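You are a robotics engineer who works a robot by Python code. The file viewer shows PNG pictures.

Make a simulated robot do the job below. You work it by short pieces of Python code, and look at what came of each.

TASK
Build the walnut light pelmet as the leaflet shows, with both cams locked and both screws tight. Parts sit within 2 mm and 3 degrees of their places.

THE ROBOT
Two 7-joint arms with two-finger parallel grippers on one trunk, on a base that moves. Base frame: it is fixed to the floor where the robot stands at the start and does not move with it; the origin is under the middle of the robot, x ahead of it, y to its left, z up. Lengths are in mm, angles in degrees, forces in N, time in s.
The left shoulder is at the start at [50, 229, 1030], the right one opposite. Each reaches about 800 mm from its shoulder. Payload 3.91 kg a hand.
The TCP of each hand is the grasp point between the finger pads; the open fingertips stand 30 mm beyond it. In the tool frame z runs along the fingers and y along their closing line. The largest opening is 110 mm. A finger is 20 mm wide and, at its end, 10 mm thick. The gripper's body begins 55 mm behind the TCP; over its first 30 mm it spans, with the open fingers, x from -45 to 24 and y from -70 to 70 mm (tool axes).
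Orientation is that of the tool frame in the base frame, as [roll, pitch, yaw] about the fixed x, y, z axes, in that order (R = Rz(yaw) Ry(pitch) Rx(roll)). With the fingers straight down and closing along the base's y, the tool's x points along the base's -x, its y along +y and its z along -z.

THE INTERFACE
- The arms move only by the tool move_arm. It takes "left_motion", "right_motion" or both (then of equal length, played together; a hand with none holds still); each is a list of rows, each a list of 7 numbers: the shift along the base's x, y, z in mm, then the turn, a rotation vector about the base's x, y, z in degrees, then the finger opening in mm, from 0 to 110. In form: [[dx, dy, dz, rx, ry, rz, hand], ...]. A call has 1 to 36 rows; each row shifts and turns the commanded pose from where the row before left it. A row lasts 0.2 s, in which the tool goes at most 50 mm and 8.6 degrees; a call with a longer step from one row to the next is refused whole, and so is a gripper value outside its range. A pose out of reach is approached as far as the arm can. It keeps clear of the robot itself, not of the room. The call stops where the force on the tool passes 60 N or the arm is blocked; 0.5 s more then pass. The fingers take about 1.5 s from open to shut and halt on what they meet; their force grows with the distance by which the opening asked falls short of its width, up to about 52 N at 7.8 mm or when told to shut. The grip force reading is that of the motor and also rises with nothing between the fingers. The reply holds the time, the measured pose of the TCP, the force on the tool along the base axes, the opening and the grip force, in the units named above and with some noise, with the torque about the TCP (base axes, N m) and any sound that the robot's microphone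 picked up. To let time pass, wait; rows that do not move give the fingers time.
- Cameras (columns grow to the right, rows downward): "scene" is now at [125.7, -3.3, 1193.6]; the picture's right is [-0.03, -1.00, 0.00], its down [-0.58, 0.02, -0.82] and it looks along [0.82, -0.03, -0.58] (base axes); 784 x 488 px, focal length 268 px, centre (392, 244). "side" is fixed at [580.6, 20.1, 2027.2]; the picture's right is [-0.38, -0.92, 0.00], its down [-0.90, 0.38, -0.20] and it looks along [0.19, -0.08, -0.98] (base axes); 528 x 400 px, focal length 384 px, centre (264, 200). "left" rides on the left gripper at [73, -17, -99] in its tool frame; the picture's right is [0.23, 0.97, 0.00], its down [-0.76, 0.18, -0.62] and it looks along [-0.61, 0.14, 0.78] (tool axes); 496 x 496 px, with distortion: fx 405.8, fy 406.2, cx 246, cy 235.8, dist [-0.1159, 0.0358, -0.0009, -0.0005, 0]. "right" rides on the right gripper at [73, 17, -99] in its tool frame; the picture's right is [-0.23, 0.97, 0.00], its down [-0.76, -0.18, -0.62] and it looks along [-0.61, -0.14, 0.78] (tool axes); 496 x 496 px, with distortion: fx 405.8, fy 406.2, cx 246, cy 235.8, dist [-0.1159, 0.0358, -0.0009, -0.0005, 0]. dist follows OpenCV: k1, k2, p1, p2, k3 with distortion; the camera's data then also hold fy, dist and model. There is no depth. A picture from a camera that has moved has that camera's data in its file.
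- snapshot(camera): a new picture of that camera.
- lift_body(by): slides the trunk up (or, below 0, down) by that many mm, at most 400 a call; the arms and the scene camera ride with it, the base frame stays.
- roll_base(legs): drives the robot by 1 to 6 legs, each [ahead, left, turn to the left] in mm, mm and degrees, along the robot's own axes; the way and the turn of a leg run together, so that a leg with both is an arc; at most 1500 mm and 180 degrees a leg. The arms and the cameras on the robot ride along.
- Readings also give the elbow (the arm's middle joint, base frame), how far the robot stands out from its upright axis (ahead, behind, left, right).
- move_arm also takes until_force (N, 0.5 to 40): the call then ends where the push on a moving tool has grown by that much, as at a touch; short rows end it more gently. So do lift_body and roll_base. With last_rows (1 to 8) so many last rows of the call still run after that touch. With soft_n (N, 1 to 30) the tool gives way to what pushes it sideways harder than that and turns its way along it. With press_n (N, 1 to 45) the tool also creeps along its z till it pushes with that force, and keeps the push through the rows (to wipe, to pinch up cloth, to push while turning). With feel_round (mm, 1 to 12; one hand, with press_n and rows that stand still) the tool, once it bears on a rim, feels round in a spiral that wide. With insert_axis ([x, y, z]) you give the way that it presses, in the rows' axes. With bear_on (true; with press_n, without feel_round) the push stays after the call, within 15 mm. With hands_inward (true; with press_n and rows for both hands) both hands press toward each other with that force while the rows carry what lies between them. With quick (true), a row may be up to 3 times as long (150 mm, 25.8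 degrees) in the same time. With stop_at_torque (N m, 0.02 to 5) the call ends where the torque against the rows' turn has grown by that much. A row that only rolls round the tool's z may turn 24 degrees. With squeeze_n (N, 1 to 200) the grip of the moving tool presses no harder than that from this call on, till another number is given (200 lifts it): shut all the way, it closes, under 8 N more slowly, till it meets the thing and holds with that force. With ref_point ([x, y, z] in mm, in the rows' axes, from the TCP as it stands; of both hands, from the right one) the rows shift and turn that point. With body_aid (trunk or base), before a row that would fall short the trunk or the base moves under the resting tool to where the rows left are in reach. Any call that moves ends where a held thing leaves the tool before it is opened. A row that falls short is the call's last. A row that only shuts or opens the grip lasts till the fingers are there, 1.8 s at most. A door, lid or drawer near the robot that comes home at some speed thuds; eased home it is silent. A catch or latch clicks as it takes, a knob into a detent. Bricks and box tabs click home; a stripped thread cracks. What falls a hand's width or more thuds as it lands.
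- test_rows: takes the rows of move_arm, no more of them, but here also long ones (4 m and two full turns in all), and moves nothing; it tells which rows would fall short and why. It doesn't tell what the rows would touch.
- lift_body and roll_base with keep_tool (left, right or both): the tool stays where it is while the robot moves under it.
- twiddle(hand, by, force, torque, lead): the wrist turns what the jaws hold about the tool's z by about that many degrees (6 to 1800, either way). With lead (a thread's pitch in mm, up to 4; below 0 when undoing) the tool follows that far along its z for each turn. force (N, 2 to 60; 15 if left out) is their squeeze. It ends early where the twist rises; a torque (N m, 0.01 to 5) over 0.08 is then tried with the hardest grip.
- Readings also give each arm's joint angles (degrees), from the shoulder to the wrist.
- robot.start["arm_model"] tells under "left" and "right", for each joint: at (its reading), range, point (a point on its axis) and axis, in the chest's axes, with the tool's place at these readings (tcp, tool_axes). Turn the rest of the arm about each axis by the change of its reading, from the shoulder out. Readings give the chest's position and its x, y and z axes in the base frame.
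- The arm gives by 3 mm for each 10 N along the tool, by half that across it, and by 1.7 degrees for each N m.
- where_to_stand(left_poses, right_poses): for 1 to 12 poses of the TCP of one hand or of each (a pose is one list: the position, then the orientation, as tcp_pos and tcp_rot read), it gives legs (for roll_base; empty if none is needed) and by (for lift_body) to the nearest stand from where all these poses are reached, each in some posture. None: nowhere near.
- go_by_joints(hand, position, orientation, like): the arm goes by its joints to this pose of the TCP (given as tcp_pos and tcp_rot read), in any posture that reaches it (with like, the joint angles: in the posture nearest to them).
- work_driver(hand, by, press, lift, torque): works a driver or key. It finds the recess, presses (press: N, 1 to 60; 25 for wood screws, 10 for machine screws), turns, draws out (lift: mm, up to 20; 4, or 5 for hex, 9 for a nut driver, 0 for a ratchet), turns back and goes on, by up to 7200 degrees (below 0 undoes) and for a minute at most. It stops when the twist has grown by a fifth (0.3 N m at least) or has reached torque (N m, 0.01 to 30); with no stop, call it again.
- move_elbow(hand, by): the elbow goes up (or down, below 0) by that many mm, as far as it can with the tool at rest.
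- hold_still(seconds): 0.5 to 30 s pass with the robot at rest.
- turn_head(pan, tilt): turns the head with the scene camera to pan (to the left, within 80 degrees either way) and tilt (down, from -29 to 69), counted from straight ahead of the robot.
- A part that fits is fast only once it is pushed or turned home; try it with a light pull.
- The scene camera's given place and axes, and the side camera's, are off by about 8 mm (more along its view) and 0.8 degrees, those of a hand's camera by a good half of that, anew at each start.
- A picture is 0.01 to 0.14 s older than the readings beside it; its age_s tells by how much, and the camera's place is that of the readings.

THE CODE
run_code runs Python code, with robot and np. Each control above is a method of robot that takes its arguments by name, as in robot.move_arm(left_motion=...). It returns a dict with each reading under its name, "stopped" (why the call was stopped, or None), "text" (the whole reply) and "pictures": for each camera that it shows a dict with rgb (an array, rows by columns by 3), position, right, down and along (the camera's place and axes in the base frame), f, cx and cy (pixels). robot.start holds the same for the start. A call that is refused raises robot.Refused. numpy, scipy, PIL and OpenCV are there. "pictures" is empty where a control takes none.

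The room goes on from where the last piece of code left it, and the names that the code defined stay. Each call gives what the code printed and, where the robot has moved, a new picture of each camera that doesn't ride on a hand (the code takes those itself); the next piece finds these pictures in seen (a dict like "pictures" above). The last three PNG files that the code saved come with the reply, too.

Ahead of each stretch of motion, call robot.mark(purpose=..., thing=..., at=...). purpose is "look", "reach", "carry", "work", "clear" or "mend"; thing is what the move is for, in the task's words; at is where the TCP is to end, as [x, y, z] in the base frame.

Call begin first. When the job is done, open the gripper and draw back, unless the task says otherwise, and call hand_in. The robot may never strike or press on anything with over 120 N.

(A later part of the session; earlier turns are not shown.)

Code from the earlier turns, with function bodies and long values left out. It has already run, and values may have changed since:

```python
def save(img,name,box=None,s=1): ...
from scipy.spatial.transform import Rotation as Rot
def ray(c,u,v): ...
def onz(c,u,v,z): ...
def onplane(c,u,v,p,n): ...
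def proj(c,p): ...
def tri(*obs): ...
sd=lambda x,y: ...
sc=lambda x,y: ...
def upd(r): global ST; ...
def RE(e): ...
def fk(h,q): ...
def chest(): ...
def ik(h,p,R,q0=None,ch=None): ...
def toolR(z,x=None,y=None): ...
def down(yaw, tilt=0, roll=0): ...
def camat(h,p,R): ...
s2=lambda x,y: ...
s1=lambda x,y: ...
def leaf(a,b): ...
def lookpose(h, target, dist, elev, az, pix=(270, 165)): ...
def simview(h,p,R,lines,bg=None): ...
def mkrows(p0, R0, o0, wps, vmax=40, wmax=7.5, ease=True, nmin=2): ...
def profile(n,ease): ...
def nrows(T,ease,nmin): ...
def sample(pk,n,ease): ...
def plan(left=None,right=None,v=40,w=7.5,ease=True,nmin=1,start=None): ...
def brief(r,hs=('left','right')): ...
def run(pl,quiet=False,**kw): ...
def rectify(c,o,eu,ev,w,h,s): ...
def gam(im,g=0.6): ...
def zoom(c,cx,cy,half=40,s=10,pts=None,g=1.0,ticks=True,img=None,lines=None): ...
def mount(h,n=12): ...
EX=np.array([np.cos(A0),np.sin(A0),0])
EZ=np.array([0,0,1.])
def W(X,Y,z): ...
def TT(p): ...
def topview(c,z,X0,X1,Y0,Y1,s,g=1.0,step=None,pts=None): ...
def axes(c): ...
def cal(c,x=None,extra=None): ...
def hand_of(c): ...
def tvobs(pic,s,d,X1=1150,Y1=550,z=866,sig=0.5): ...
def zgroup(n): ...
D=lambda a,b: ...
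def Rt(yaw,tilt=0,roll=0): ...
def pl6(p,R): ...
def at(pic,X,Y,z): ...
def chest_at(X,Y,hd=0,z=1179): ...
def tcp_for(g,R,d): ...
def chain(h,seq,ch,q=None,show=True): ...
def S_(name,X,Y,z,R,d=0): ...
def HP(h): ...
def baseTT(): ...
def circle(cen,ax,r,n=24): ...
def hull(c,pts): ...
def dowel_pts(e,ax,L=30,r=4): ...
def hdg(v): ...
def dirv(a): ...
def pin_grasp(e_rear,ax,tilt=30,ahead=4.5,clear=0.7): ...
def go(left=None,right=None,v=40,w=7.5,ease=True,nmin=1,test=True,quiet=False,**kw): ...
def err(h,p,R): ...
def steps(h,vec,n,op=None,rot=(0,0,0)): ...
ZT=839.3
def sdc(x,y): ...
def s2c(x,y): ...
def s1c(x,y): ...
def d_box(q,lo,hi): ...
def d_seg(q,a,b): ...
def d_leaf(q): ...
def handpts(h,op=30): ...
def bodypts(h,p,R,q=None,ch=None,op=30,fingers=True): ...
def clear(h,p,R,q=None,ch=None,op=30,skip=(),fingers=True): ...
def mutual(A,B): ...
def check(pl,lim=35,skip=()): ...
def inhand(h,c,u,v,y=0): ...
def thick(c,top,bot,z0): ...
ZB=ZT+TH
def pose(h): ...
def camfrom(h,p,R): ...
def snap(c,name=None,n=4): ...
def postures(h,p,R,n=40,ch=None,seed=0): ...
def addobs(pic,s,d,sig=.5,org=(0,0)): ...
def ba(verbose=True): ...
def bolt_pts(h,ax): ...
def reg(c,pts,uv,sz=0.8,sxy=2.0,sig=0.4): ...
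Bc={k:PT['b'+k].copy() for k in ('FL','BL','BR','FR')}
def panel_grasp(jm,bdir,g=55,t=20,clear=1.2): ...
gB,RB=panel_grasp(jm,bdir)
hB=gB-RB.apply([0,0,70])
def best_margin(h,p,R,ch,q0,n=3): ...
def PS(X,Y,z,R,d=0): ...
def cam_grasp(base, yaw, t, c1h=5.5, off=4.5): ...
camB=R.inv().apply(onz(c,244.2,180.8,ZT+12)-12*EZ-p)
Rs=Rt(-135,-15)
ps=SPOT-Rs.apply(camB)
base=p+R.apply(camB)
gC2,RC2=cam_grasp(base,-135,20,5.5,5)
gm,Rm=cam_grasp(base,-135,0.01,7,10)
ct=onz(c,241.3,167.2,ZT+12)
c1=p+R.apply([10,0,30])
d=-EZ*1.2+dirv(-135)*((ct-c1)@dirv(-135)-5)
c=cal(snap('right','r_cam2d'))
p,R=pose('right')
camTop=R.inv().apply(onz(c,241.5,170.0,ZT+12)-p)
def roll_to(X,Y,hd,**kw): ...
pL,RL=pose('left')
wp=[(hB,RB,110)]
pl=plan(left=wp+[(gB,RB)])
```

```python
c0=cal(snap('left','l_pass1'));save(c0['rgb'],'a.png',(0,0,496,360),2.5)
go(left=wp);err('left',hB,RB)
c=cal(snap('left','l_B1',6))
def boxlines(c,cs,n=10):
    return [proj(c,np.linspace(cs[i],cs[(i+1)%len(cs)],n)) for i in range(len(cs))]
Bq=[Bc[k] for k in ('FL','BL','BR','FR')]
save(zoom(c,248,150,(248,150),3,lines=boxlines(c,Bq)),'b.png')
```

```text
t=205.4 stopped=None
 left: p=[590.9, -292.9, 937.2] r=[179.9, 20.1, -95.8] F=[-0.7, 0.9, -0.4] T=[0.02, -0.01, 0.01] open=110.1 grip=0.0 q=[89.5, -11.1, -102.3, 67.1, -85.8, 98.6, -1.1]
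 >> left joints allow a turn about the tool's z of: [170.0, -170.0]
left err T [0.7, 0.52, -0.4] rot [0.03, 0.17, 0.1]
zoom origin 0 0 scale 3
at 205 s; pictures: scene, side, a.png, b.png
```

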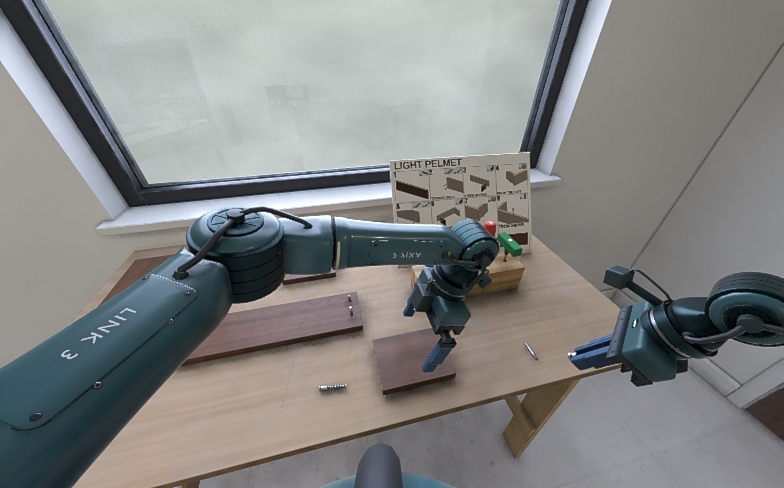

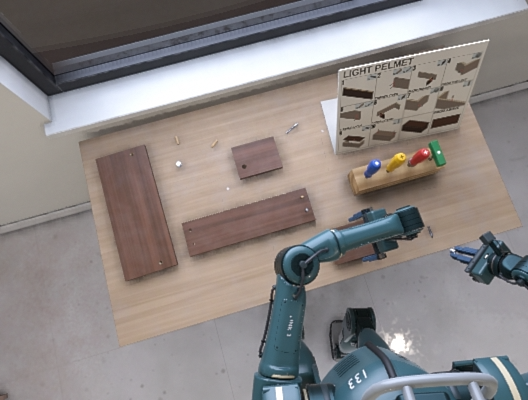

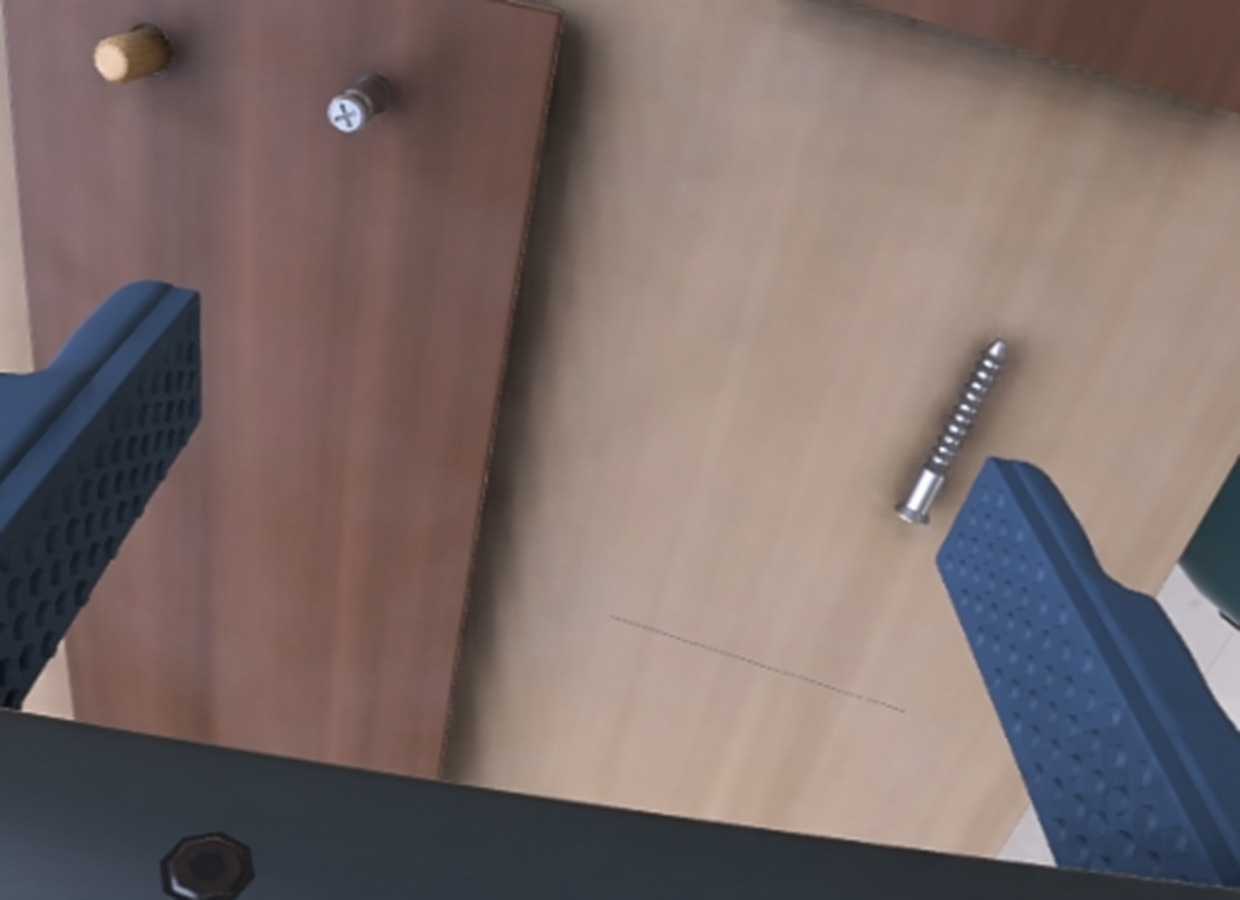

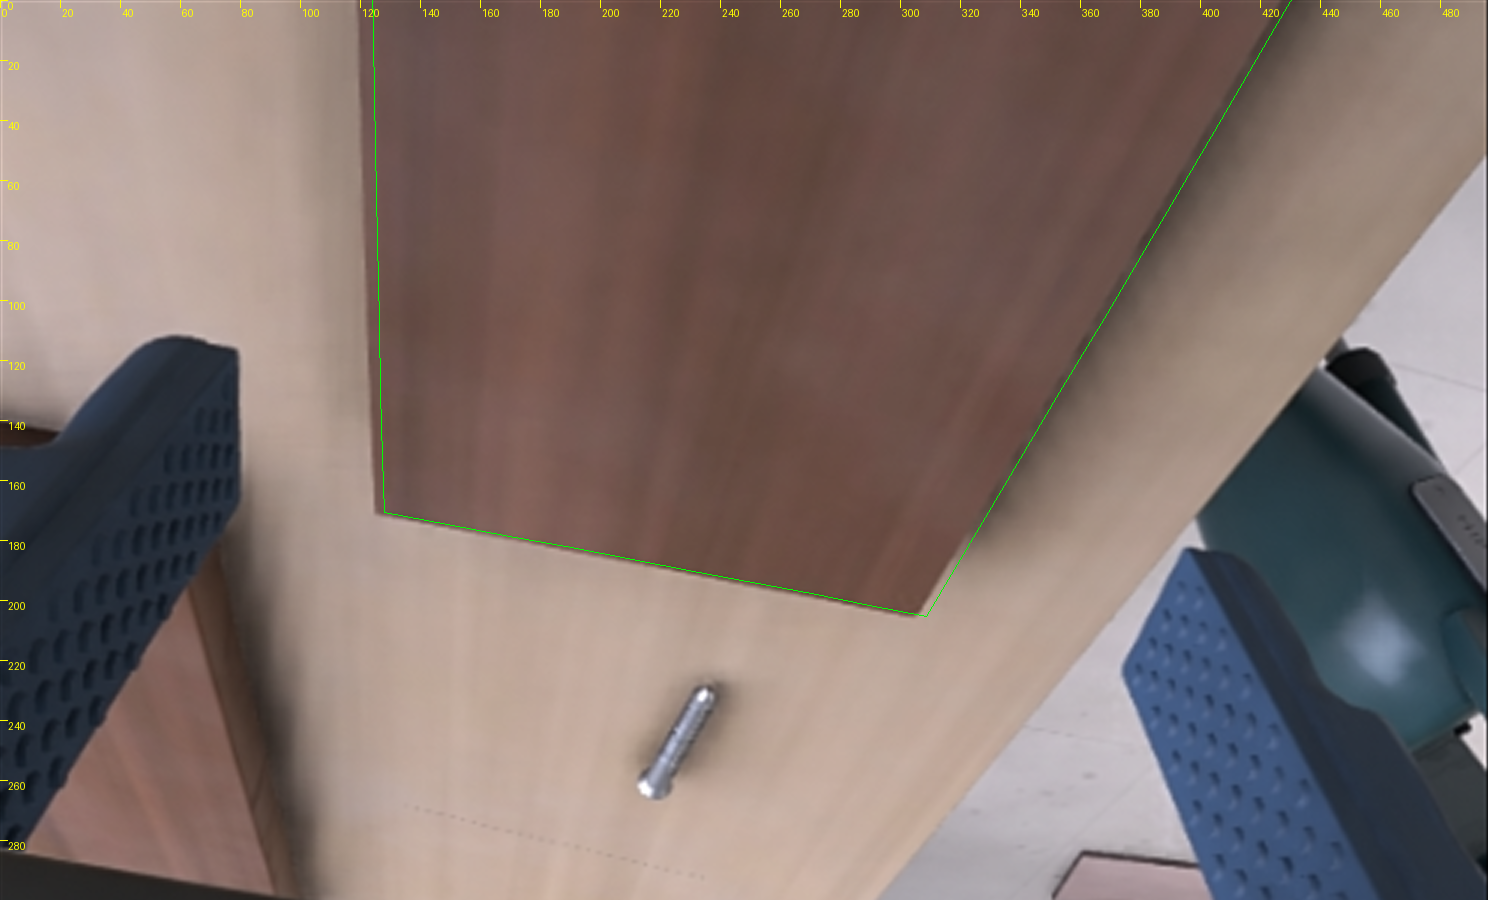

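```python
from scipy.ndimage import map_coordinates,gaussian_filter1d
def edge_scan(c,A,B,n=14,rng=7,t0=0.05,t1=0.95,ok=None,half=3,feat=None,sign=0):
    img=c['rgb'].astype(float);out=[];A=np.array(A,float);B=np.array(B,float)
    if feat is not None: img=feat(img)[...,None]
    for t in np.linspace(t0,t1,n):
        q=proj(c,A+(B-A)*t);q2=proj(c,A+(B-A)*(t+0.01));tg=(q2-q)/np.linalg.norm(q2-q);nr=np.array([-tg[1],tg[0]])
        if not(rng<q[0]<img.shape[1]-rng and 4<q[1]<img.shape[0]-rng) or (ok and not ok(*q)): continue
        s=np.arange(-rng,rng+.01,.25);a=np.arange(-half,half+.1)
        U=q[0]+s[:,None]*nr[0]+a*tg[0];V=q[1]+s[:,None]*nr[1]+a*tg[1]
        pr=np.stack([map_coordinates(img[...,k],[V,U],order=1,mode='nearest').mean(1) for k in range(img.shape[2])],1)
        g=gaussian_filter1d(pr,3,axis=0,order=1,mode='nearest');g=np.linalg.norm(g,axis=1) if sign==0 else sign*g[:,0]
        i=int(np.argmax(g[1:-1]))+1;den=g[i-1]-2*g[i]+g[i+1];off=0.5*(g[i-1]-g[i+1])/den if den<0 else 0
        out.append(q+nr*(s[i]+0.25*np.clip(off,-1,1)))
    return np.array(out)
def fitline(P3):
    P3=np.array(P3);w=np.ones(len(P3),bool)
    for it in range(4):
        m=P3[w].mean(0);d=np.linalg.svd(P3[w]-m)[2][0];res=np.linalg.norm((P3-m)-np.outer((P3-m)@d,d),axis=1);w=res<=max(2.5*np.median(res),0.15)
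    return m,d,float(np.sqrt((res[w]**2).mean())),int(w.sum())
def isect(l1,l2):
    t=np.linalg.lstsq(np.c_[l1[1],-l2[1]],l2[0]-l1[0],rcond=None)[0];return l1[0]+t[0]*l1[1]
def edge_line(c,A,B,z,**kw):
    uv=edge_scan(c,A,B,**kw);l=fitline([onz(c,u,v,z) for u,v in uv]);d=l[1]*np.sign(l[1]@(np.array(B)-A));return (l[0],d,l[2],l[3],uv)
def fitB(c,Bc,ok=None):
    l1=edge_line(c,Bc['BL'],Bc['BR'],ZB,t0=.03,t1=.7,ok=ok);l2=edge_line(c,Bc['FL'],Bc['FR'],ZB,t0=.03,t1=.7,ok=ok);l3=edge_line(c,Bc['FL'],Bc['BL'],ZB,ok=ok)
    a,b=isect(l1,l3),isect(l2,l3)
    print('headings',round(hdg(-l1[1]),2),round(hdg(-l2[1]),2),round(hdg(l3[1])+90,2),'rms',[(round(l[2],2),l[3]) for l in (l1,l2,l3)],'corners',TT(a),TT(b),'width',round(np.linalg.norm(a-b),2))
    d=-(l1[1]+l2[1]);d/=np.linalg.norm(d);return (a+b)/2,d,np.vstack([l1[4],l2[4],l3[4]])
jm,bdir,uv=fitB(c,Bc)
save(zoom(c,270,110,(170,110),4.2,pts=uv),'a.png')
print('bolt top',TT(onz(c0,346/2.5-.3,115/2.5-.3,ZB+27)),'dowel top',TT(onz(c0,111/2.5-.3,64/2.5-.3,ZB+18)),'corner',TT(onz(c0,562/2.5-.3,11/2.5-.3,ZB)))
```

```text
headings 90.46 91.27 90.59 rms [(0.03, 13), (1.36, 14), (0.05, 14)] corners [ 674.2 -135.6  857.3] [ 565.2 -136.7  857.3] width 108.94
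zoom origin 100 0 scale 4.2
bolt top [ 747.5 -100.4  884.3] dowel top [792.1 -99.5 875.3] corner [ 714.1 -122.5  857.3]
at 205 s; pictures: a.png
```

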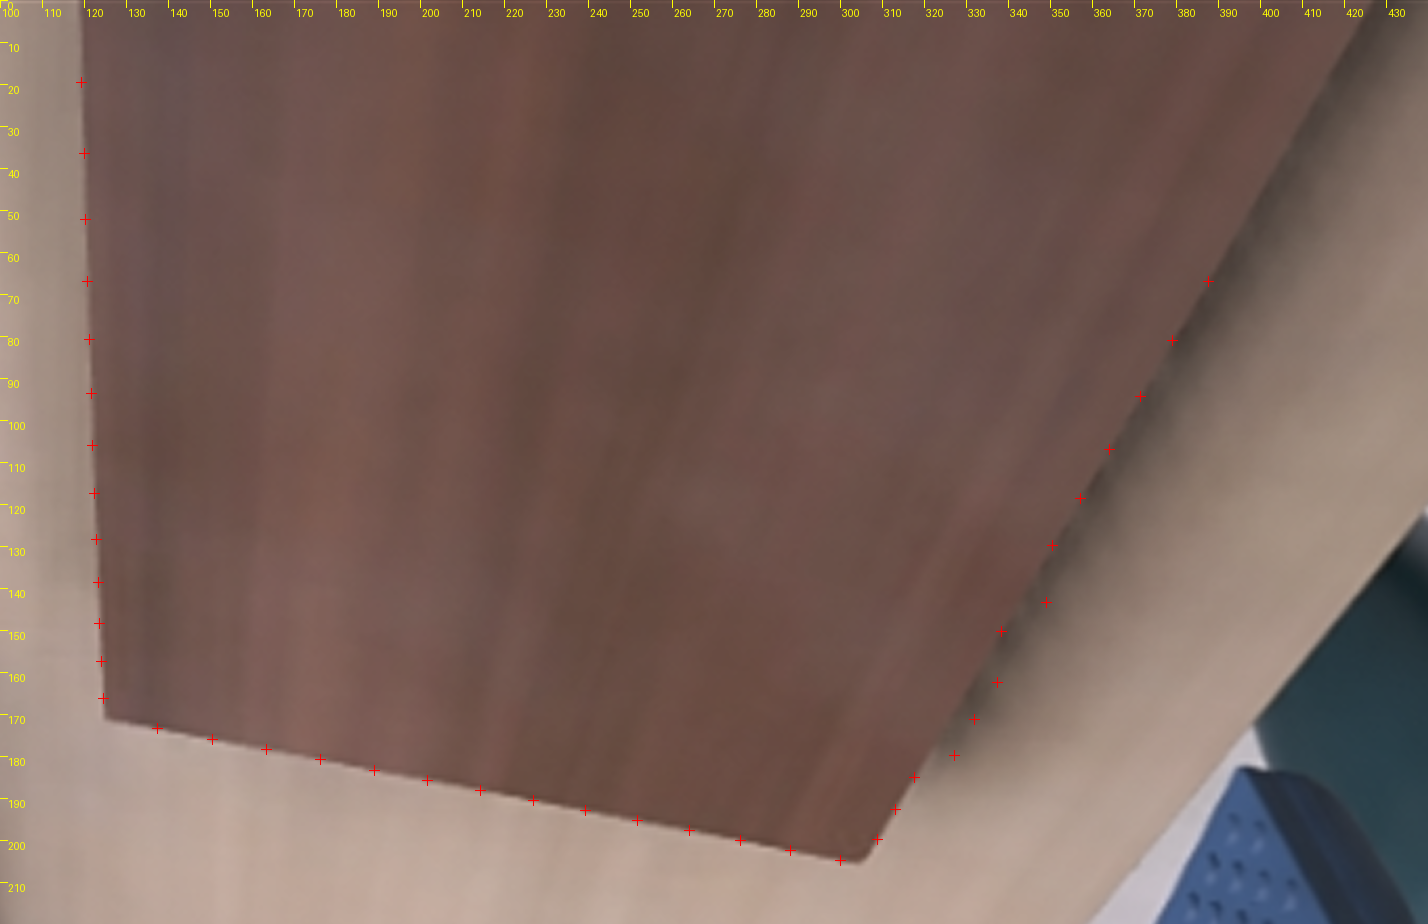

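```python
redness=lambda im:100*(np.log(im[...,0]+1)-np.log(im[...,1]+1))
def fitB(c,Bc,ok=None,t1=.7):
    kw=dict(ok=ok,feat=redness,half=4)
    l1=edge_line(c,Bc['BL'],Bc['BR'],ZB,t0=.03,t1=t1,**kw);l2=edge_line(c,Bc['FL'],Bc['FR'],ZB,t0=.03,t1=t1,**kw);l3=edge_line(c,Bc['FL'],Bc['BL'],ZB,**kw)
    a,b=isect(l1,l3),isect(l2,l3)
    print('headings',round(hdg(-l1[1]),2),round(hdg(-l2[1]),2),round(hdg(l3[1])+90,2),'rms',[(round(l[2],2),l[3]) for l in (l1,l2,l3)],'corners',TT(a),TT(b),'width',round(np.linalg.norm(a-b),2))
    d=-(l1[1]+l2[1]);d/=np.linalg.norm(d);return (a+b)/2,d,np.vstack([l1[4],l2[4],l3[4]])
jm,bdir,uv=fitB(c,Bc)
gB,RB=panel_grasp(jm,bdir);g1=gB+EZ*22
go(left=[(g1+EZ*8,RB),(g1,RB)],v=15);err('left',g1,RB)
c=cal(snap('left','l_B2',6));p,R=pose('left')
jm2,bdir2,uv=fitB(c,Bc,t1=.3)
print('centre offset in hand y',R.inv().apply(jm2-bdir2*62-p),'corner z',(p+R.apply([10,55,30]))[2]-ZB,(p+R.apply([10,-55,30]))[2]-ZB)
save(zoom(c,248,150,(248,150),3,pts=uv),'a.png')
```

```text
headings 90.49 90.1 90.64 rms [(0.04, 13), (0.07, 12), (0.05, 14)] corners [ 674.1 -135.7  857.3] [ 567.1 -136.9  857.3] width 106.95
t=206.8 stopped=None
 left: p=[593.0, -269.3, 893.0] r=[-179.7, 19.9, -96.3] F=[-0.4, 0.0, -0.1] T=[0.03, -0.04, 0.0] open=110.1 grip=0.0 q=[85.9, -7.3, -105.9, 71.6, -89.3, 94.1, 0.0]
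 >> left joints allow a turn about the tool's z of: [170.0, -170.0]
left err T [-0.27, -0.45, -0.97] rot [-0.16, -0.23, -0.21]
headings 90.58 90.13 90.7 rms [(0.02, 14), (0.03, 14), (0.05, 14)] corners [ 673.6 -136.4  857.3] [ 566.8 -137.7  857.3] width 106.85
centre offset in hand y [10.9  0.2 34.2] corner z 3.992796415231396 4.472091615417867
zoom origin 0 0 scale 3
at 207 s; pictures: scene, side, a.png
```

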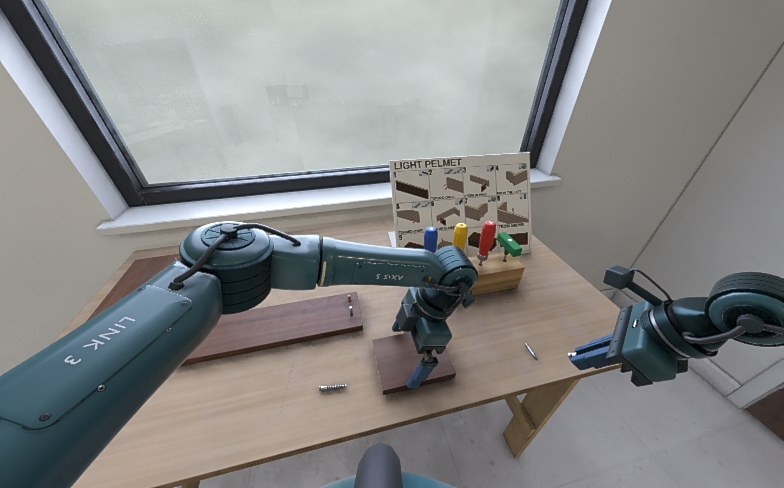

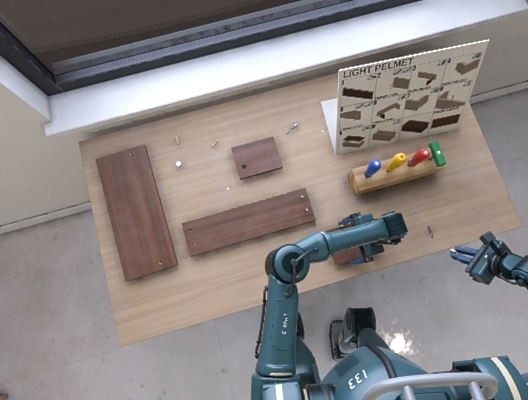

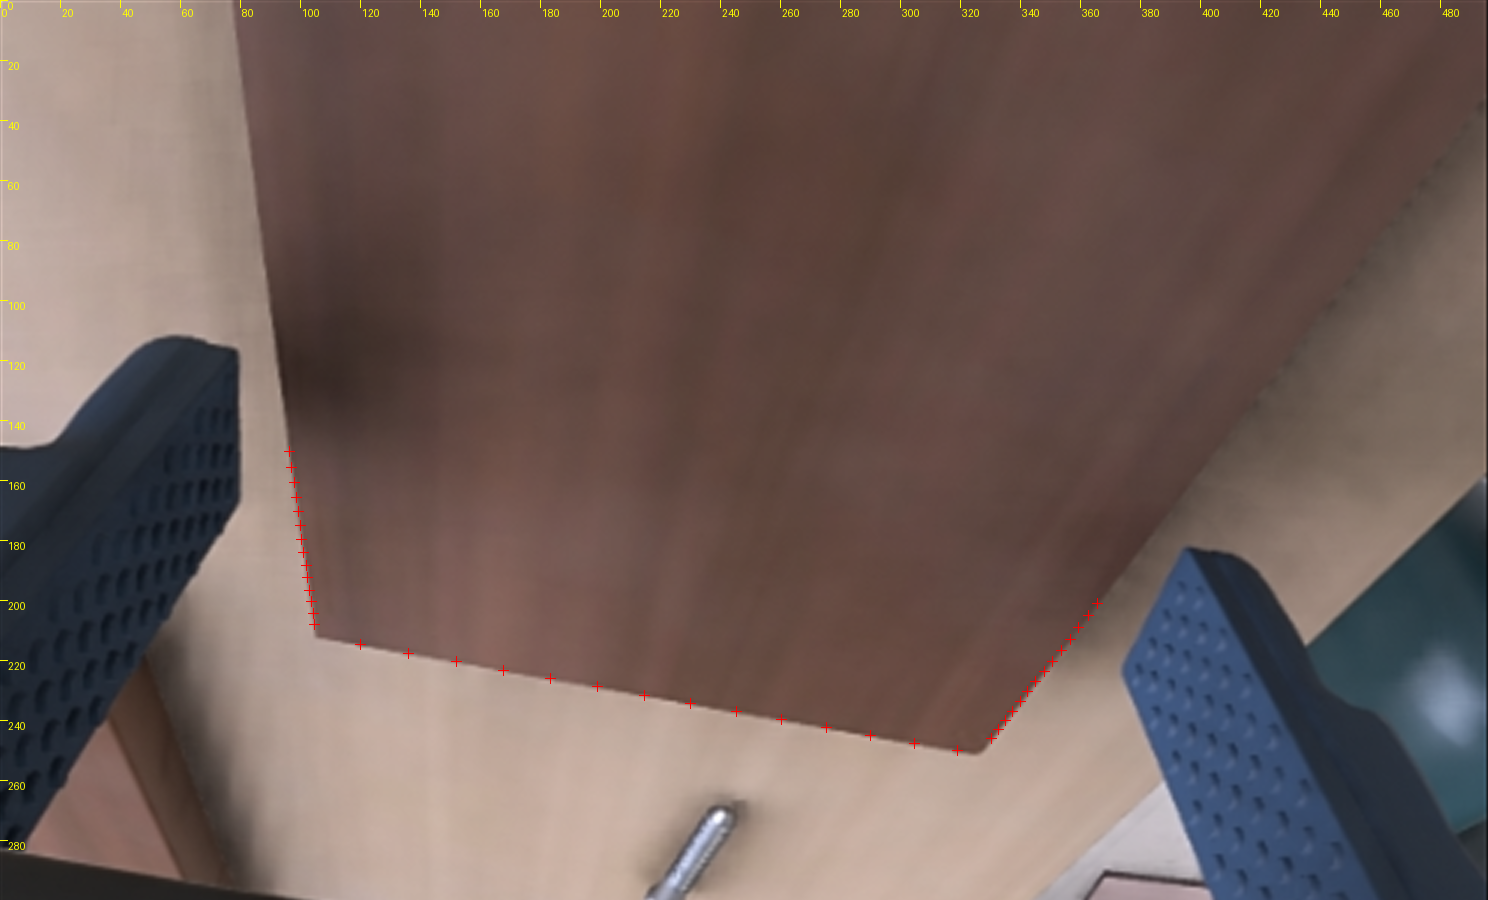

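```python
r=run({'left_motion':steps('left',[0,0,-7],5)+steps('left',[0,0,-14],5)},until_force=4)
p,R=pose('left');print('corner above table',(p+R.apply([10,0,30]))[2]-ZT)
if not r['stopped']:
    r=run({'left_motion':steps('left',[0,0,0],3,90)},squeeze_n=200)
c=cal(snap('left','l_B3',6));p,R=pose('left')
okf=lambda u,v:(90<u<372 and v<283+u*0.13)
jm3,bdir3,uv=fitB(c,Bc,ok=okf,t1=.25)
save(zoom(c,248,170,(248,170),3,pts=uv),'a.png')
```

```text
t=209.1 stopped=None
 left: p=[593.5, -269.2, 872.9] r=[-179.7, 19.9, -96.3] F=[0.7, -0.2, -0.2] T=[0.0, 0.01, 0.0] open=110.1 grip=0.0 q=[83.9, -7.8, -107.4, 70.0, -90.6, 92.3, -0.5]
 >> left joints allow a turn about the tool's z of: [170.0, -170.0]
corner above table 1.735843452604854
t=210.1 stopped=None
 left: p=[593.5, -269.3, 873.0] r=[-179.7, 19.9, -96.3] F=[0.0, -1.0, -0.3] T=[-0.04, -0.01, 0.0] open=106.6 grip=52.0 q=[83.9, -7.8, -107.4, 70.0, -90.6, 92.4, -0.5]
 >> left joints allow a turn about the tool's z of: [170.0, -170.0]
headings 90.43 90.09 90.58 rms [(0.01, 9), (0.03, 14), (0.06, 14)] corners [ 673.8 -136.   857.3] [ 566.8 -137.   857.3] width 106.95
zoom origin 0 0 scale 3
at 210 s; pictures: scene, side, a.png
```

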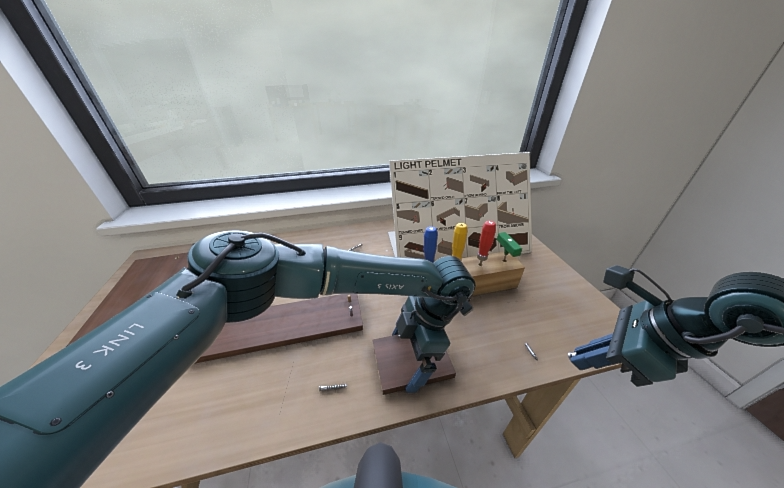

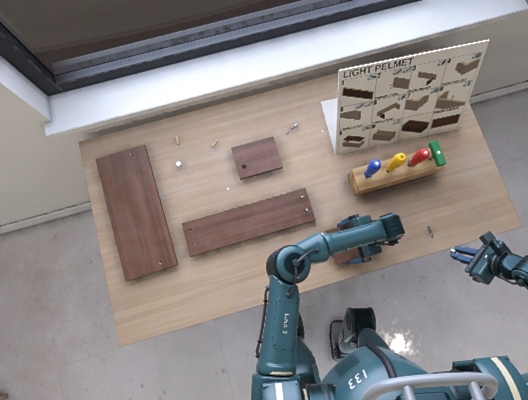

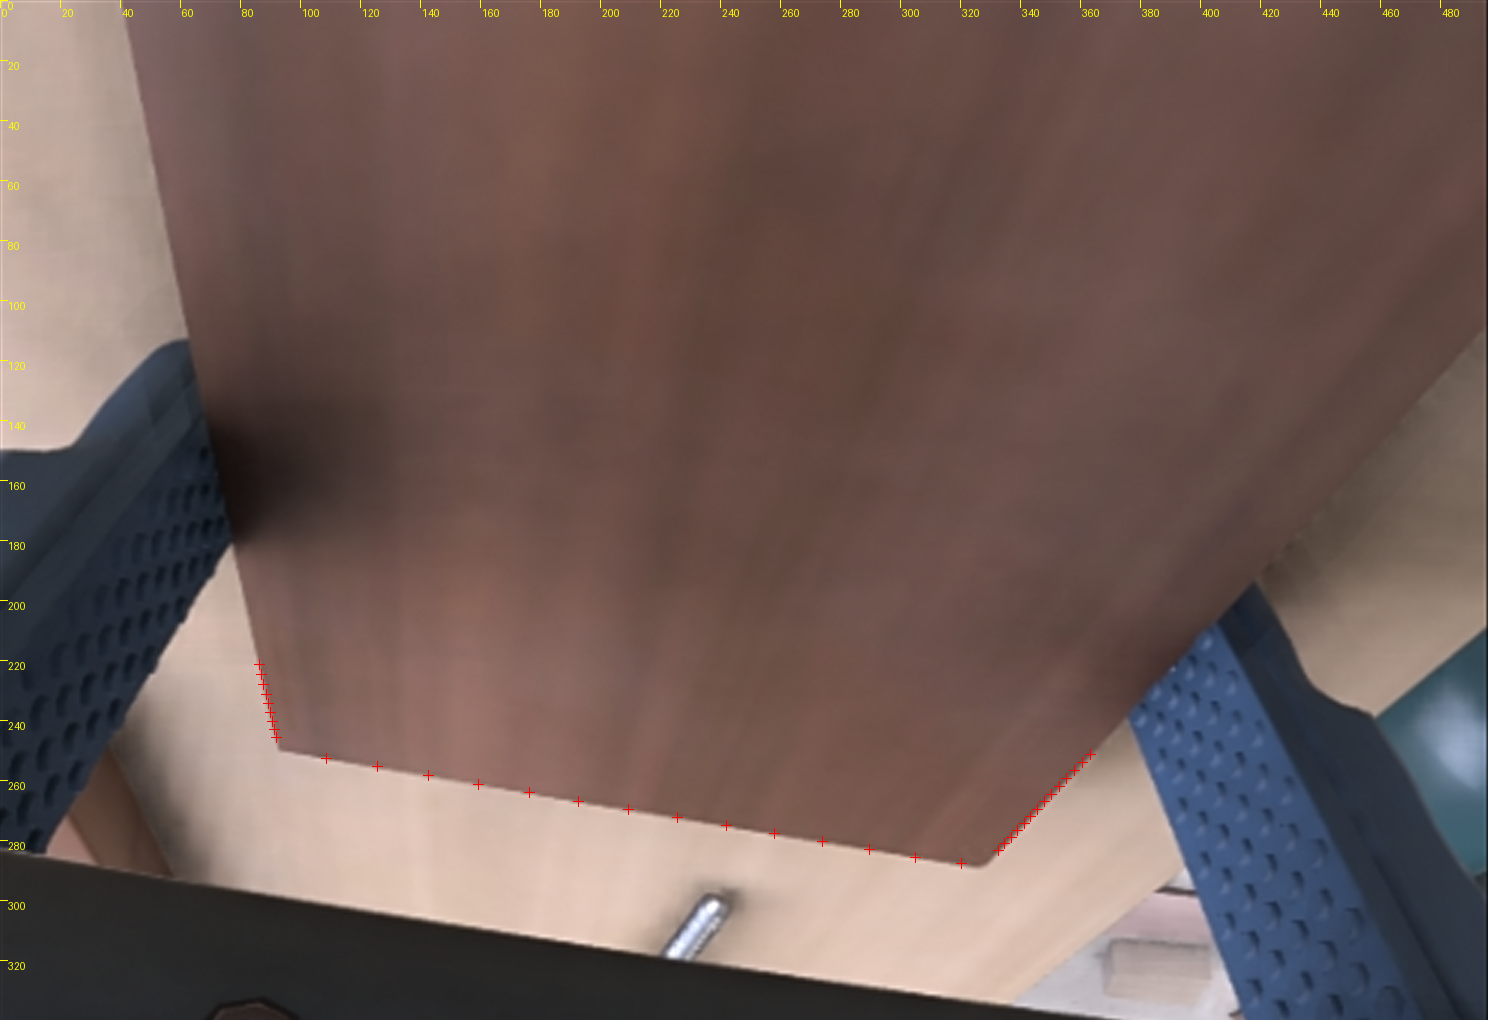

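```python
def frame_in_hand(p,R,o,a,n):
    a=np.array(a,float);n=np.array(n,float);a/=np.linalg.norm(a);n=n-a*(n@a);n/=np.linalg.norm(n)
    return R.inv().apply(o-p),R.inv()*Rot.from_matrix(np.c_[a,n,np.cross(a,n)])
def hand_for(fH,o,a,n):
    a=np.array(a,float);n=np.array(n,float);a/=np.linalg.norm(a);n=n-a*(n@a);n/=np.linalg.norm(n)
    R=Rot.from_matrix(np.c_[a,n,np.cross(a,n)])*fH[1].inv();return np.array(o)-R.apply(fH[0]),R
BH=frame_in_hand(p,R,jm3-9*EZ,dirv(90.45),EZ);print(BH[0],BH[1].as_matrix().round(3).tolist())
BPIX=uv.copy()
bolt_w=W(747.5,-100.6,ZB);dow_w=W(791.9,-99.9,ZB);wd=(dow_w-bolt_w)/np.linalg.norm(dow_w-bolt_w);nin=np.cross(EZ,wd)
oB=bolt_w+wd*(53.5-34.0)
pS,RS=hand_for(BH,oB,-EZ,nin);print(TT(pS),RS.as_euler('xyz',degrees=True))
for up,back in ((40,20),(40,30),(45,35)):
    cc_=cal(camfrom('left',pS+EZ*up+nin*back,RS));print(up,back,proj(cc_,[dow_w,dow_w+18*EZ,bolt_w,bolt_w+27*EZ]).round().tolist())
hS=pS+EZ*42+nin*30
wp=[(p+EZ*60,R),(W(680,-130,985),Rt(90,-25)),(hS+EZ*10,Rt(90.5,-65)),(hS,RS)]
pl=plan(left=wp,w=6.5);check(pl,40);print(robot.test_rows(**pl)['text'])
# lowest point of the panel along the way
pp,RR=p.copy(),R;cs_=np.array([[x,y,z] for x in (0,-141.5) for y in (-9,9) for z in (-53.5,53.5)])
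for row in pl['left_motion']:
    pp=pp+row[:3];RR=Rot.from_rotvec(row[3:6],degrees=True)*RR;q=TT(pp+RR.apply(BH[0]+BH[1].apply(cs_)));print(q[:,2].min().round(),end=' ')
```

```text
[-50.8   0.4  44.3] [[-0.94, -0.34, -0.004], [0.006, -0.004, -1.0], [0.34, -0.94, 0.005]]
[766.5 -75.9 920.2] [-179.   -70.1  -96.3]
40 20 [[166.0, 248.0], [168.0, 231.0], [244.0, 261.0], [254.0, 238.0]]
40 30 [[169.0, 233.0], [171.0, 216.0], [245.0, 246.0], [256.0, 222.0]]
45 35 [[171.0, 230.0], [172.0, 213.0], [244.0, 243.0], [254.0, 219.0]]
18 rows; near: {('left', 'table'): (13, 1)} end q {'left': [51, 47, -60, 85, -49, 49, -76]}
every row is in reach
851.0 878.0 899.0 900.0 902.0 903.0 906.0 909.0 913.0 916.0 912.0 909.0 907.0 906.0 906.0 906.0 902.0 899.0
at 210 s; pictures: scene, side
```

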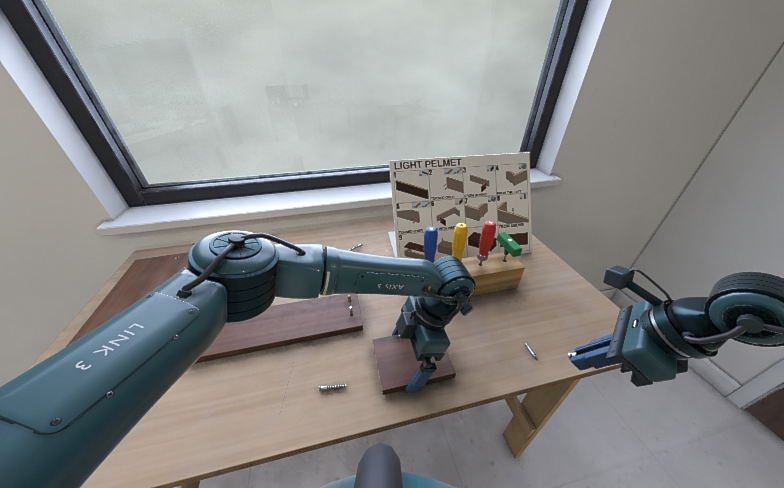

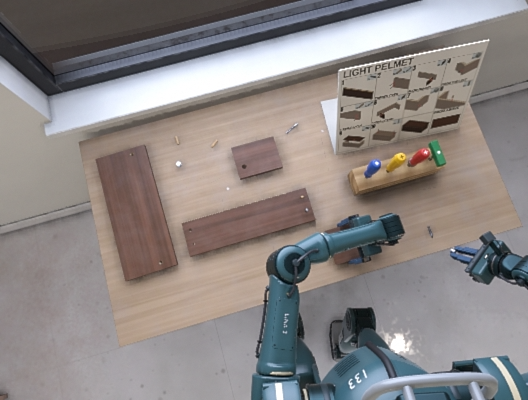

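```python
for up,back in ((42,0),(42,-5),(42,-10)):
    cc_=cal(camfrom('left',pS+EZ*up+nin*back,RS));print(up,back,proj(cc_,[dow_w,dow_w+18*EZ,bolt_w,bolt_w+27*EZ]).round().tolist())
hS=pS+EZ*42-nin*5
wp=[(p+EZ*60,R),(W(680,-140,990),Rt(90,-25)),(hS+EZ*12,Rt(90.5,-65)),(hS,RS)]
robot.mark(purpose="carry",thing="end panel",at=pS.tolist())
go(left=wp,w=6.5,v=35);err('left',hS,RS)
c=cal(snap('left','l_B4',6));p,R=pose('left')
save(zoom(c,210,280,(135,50),5.6,pts=np.vstack([BPIX,proj(c,[dow_w,dow_w+18*EZ,bolt_w,bolt_w+27*EZ])]),g=.8),'a.png')
```

```text
42 0 [[160.0, 282.0], [160.0, 267.0], [240.0, 295.0], [251.0, 274.0]]
42 -5 [[158.0, 290.0], [159.0, 276.0], [239.0, 303.0], [250.0, 283.0]]
42 -10 [[156.0, 299.0], [157.0, 285.0], [238.0, 312.0], [249.0, 293.0]]
t=214.1 stopped=None
 left: p=[753.2, -168.3, 963.8] r=[-179.3, -70.0, -95.9] F=[-0.2, 0.6, -0.7] T=[0.06, -0.02, -0.04] open=106.6 grip=52.1 q=[52.5, 43.0, -60.8, 84.3, -53.3, 46.6, -71.9]
 >> left joints allow a turn about the tool's z of: [110.0, -300.0]
left err T [1.16, -0.83, 2.33] rot [0.13, 0.06, 0.17]
zoom origin 75 230 scale 5.6
at 214 s; pictures: scene, side, a.png
```

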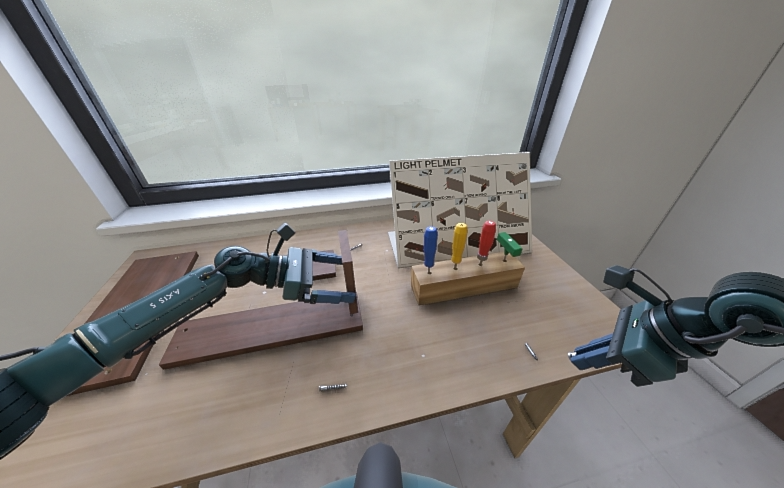

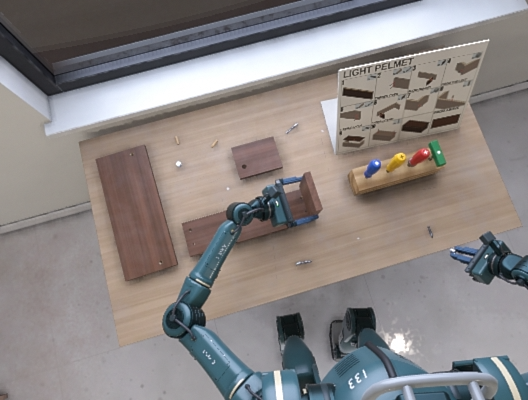

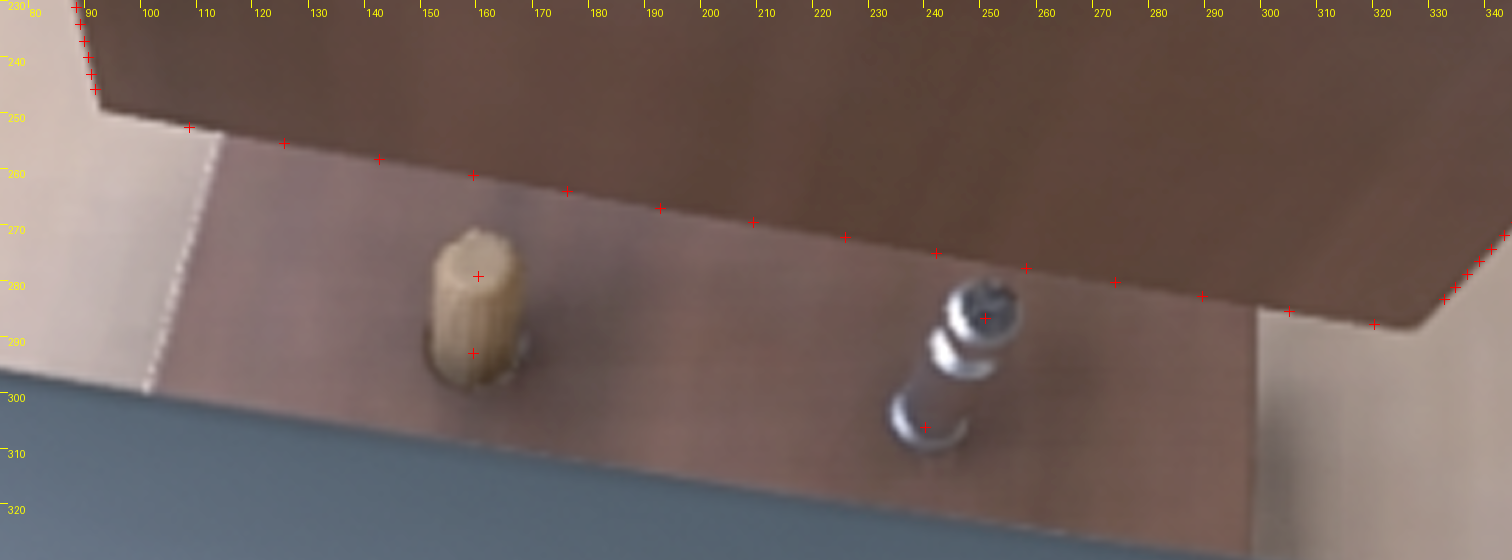

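```python
print('bolt height',thick(c,(251.8,284.6),(240.7,303.8),ZB+0.5),'dowel',thick(c,(160.7,276.3),(160,290.8),ZB))
bolt_w=onz(c,251.8,284.6,ZB+27.3);dow_w=onz(c,160.7,276.3,ZB+18);b0=onz(c,240.7,303.8,ZB+.5);d0=onz(c,160,290.8,ZB)
print(TT(bolt_w),TT(b0),TT(dow_w),TT(d0))
bolt_w=(bolt_w+b0)/2;dow_w=(dow_w+d0)/2;bolt_w[2]=dow_w[2]=ZB
eN=edge_line(c,W(714,-70,ZB),W(714,-110,ZB),ZB,ok=lambda u,v:288<v<325,half=2);eF=edge_line(c,W(821,-70,ZB),W(821,-110,ZB),ZB,ok=lambda u,v:257<v<297,half=2,feat=redness)
print('front edges',TT(eN[0]),hdg(eN[1]),eN[2:4],TT(eF[0]),hdg(eF[1]),eF[2:4],'pins heading',hdg(dow_w-bolt_w),np.linalg.norm(dow_w-bolt_w))
wd=dirv((hdg(dow_w-bolt_w)+0.5)/2);nin=np.cross(EZ,wd);oB=(bolt_w+dow_w)/2+wd*(53.5-(34.0+78.2)/2)
pS,RS=hand_for(BH,oB,-EZ,nin);print('centre by edges',TT((eN[0]+eF[0])/2),'by pins',TT(oB))
go(left=[(pS+EZ*37,RS),(pS+EZ*31,RS)],v=4);err('left',pS+EZ*31,RS)
c=cal(snap('left','l_B5',6));p,R=pose('left')
save(zoom(c,210,270,(135,50),5.6,pts=proj(c,[dow_w,dow_w+18*EZ,bolt_w,bolt_w+27.3*EZ]),g=.8),'a.png')
```

```text
bolt height (np.float64(26.58183590025422), array([-0.5, -0.3]), array([ 747.5, -101.9,  857.8])) dowel (np.float64(18.597084729510748), array([0.3, 0. ]), array([ 791.9, -101.3,  857.3]))
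[ 747.3 -101.7  884.6] [ 747.5 -101.9  857.8] [ 792.1 -101.6  875.3] [ 791.9 -101.3  857.3]
front edges [ 713.6 -102.5  857.3] -89.72261294440156 (0.08786625813367627, 5) [ 820.2 -101.   857.3] -88.96420101789224 (0.023201814340530397, 6) pins heading 0.4865401237337279 44.62002369815872
centre by edges [ 766.9 -101.8  857.3] by pins [ 767.1 -101.7  857.3]
t=215.3 stopped=None
 left: p=[752.7, -164.3, 952.1] r=[-179.7, -70.5, -96.5] F=[0.6, -0.5, -3.0] T=[0.06, -0.04, -0.01] open=106.6 grip=51.9 q=[50.8, 42.4, -59.9, 82.4, -52.2, 48.2, -75.2]
 >> left joints allow a turn about the tool's z of: [100.0, -310.0]
left err T [-0.62, -0.66, 0.0] rot [-0.27, 0.24, -0.41]
zoom origin 75 220 scale 5.6
at 215 s; pictures: scene, side, a.png
```

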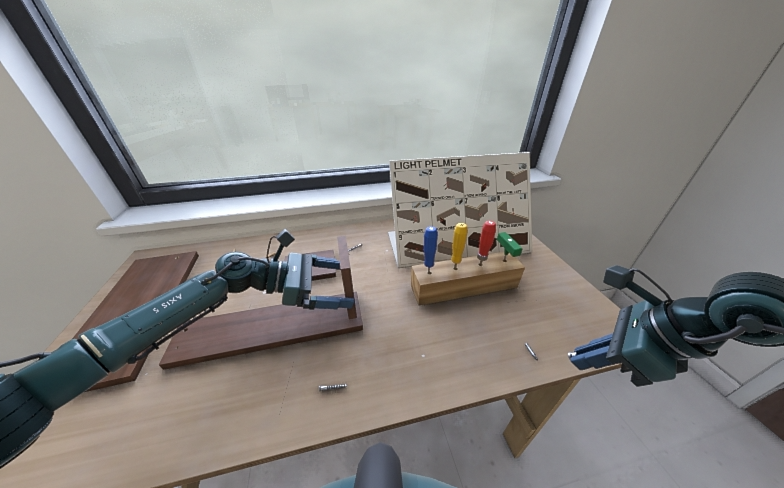

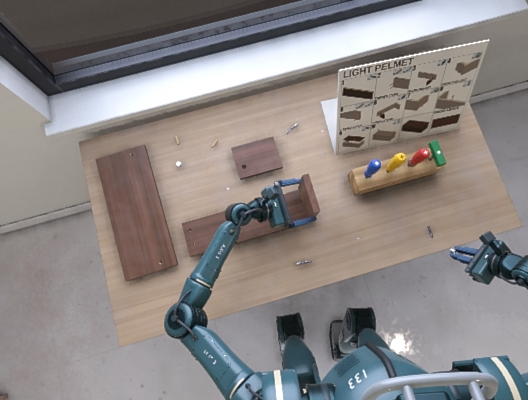

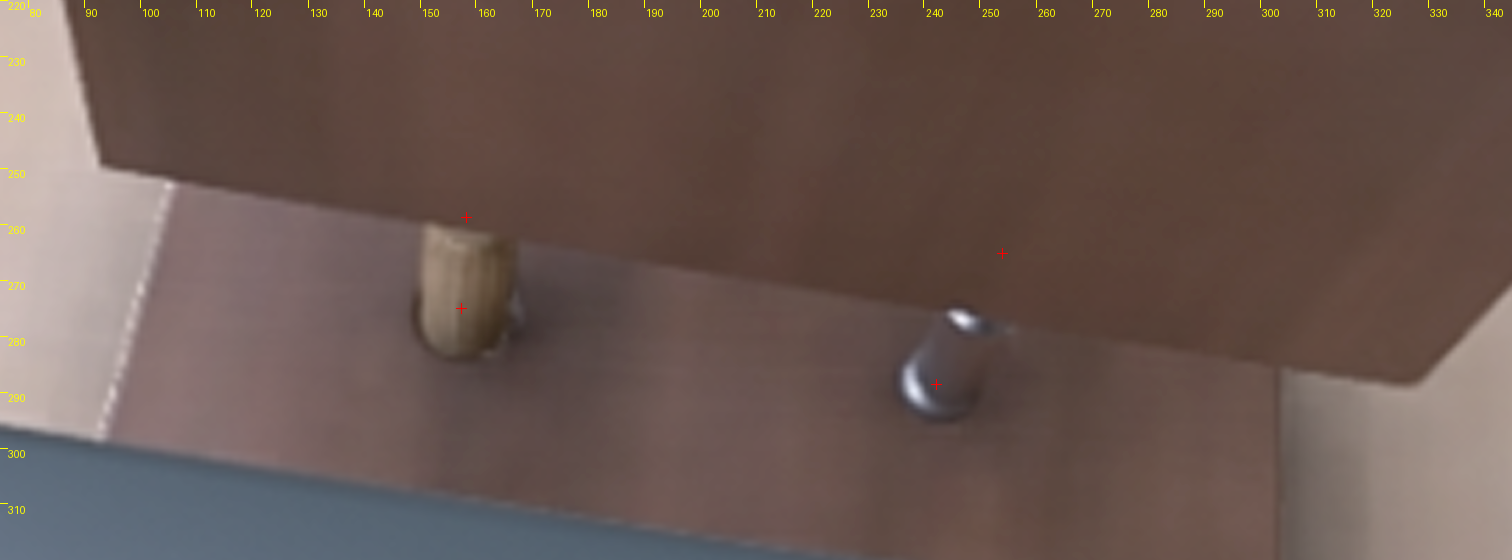

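```python
fix=reg(c,[dow_w,bolt_w+.5*EZ],[(158.3,275.2),(243,287.8)])
o_now=fix(p+R.apply(BH[0]));d=oB-o_now;print(TT(d));dz=d[2];d[2]=0
dr=(RS*R.inv()).as_rotvec(degrees=True)
robot.mark(purpose="work",thing="end panel",at=pS.tolist())
r=run({'left_motion':steps('left',d,1,None,dr)+steps('left',[0,0,-18],12)+steps('left',[0,0,dz+18-3],8)},until_force=9)
p,R=pose('left');print('edge above board',(p+R.apply(BH[0]))[2]-ZB)
c=cal(snap('left','l_B6',6));save(zoom(c,210,270,(135,50),5.6,g=.8),'a.png')
```

```text
reg [0.38, 0.25, 0.19] [-0.01, -0.02, -0.03] res [-0.1 -0.3  0.1  0.3]
[  0.6   0.7 -31.3]
t=219.1 stopped=stopped in row 16 (left hand): the force on the tool changed by as much as was asked; the commanded pose now lies on the row's line, as far along as the tool got
 left: p=[753.6, -162.8, 933.9] r=[-178.4, -70.0, -97.3] F=[1.0, -0.2, -0.6] T=[0.05, 0.12, 0.0] open=106.6 grip=51.8 q=[48.9, 41.7, -59.6, 81.1, -52.4, 47.8, -77.6]
 >> left joints allow a turn about the tool's z of: [100.0, -310.0] | stopped in row 16 (left hand): the force on the tool changed by as much as was asked; the commanded pose now lies on the row's line, as far along as the tool got
edge above board 13.402956149896568
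zoom origin 75 220 scale 5.6
at 219 s; pictures: scene, side, a.png
```

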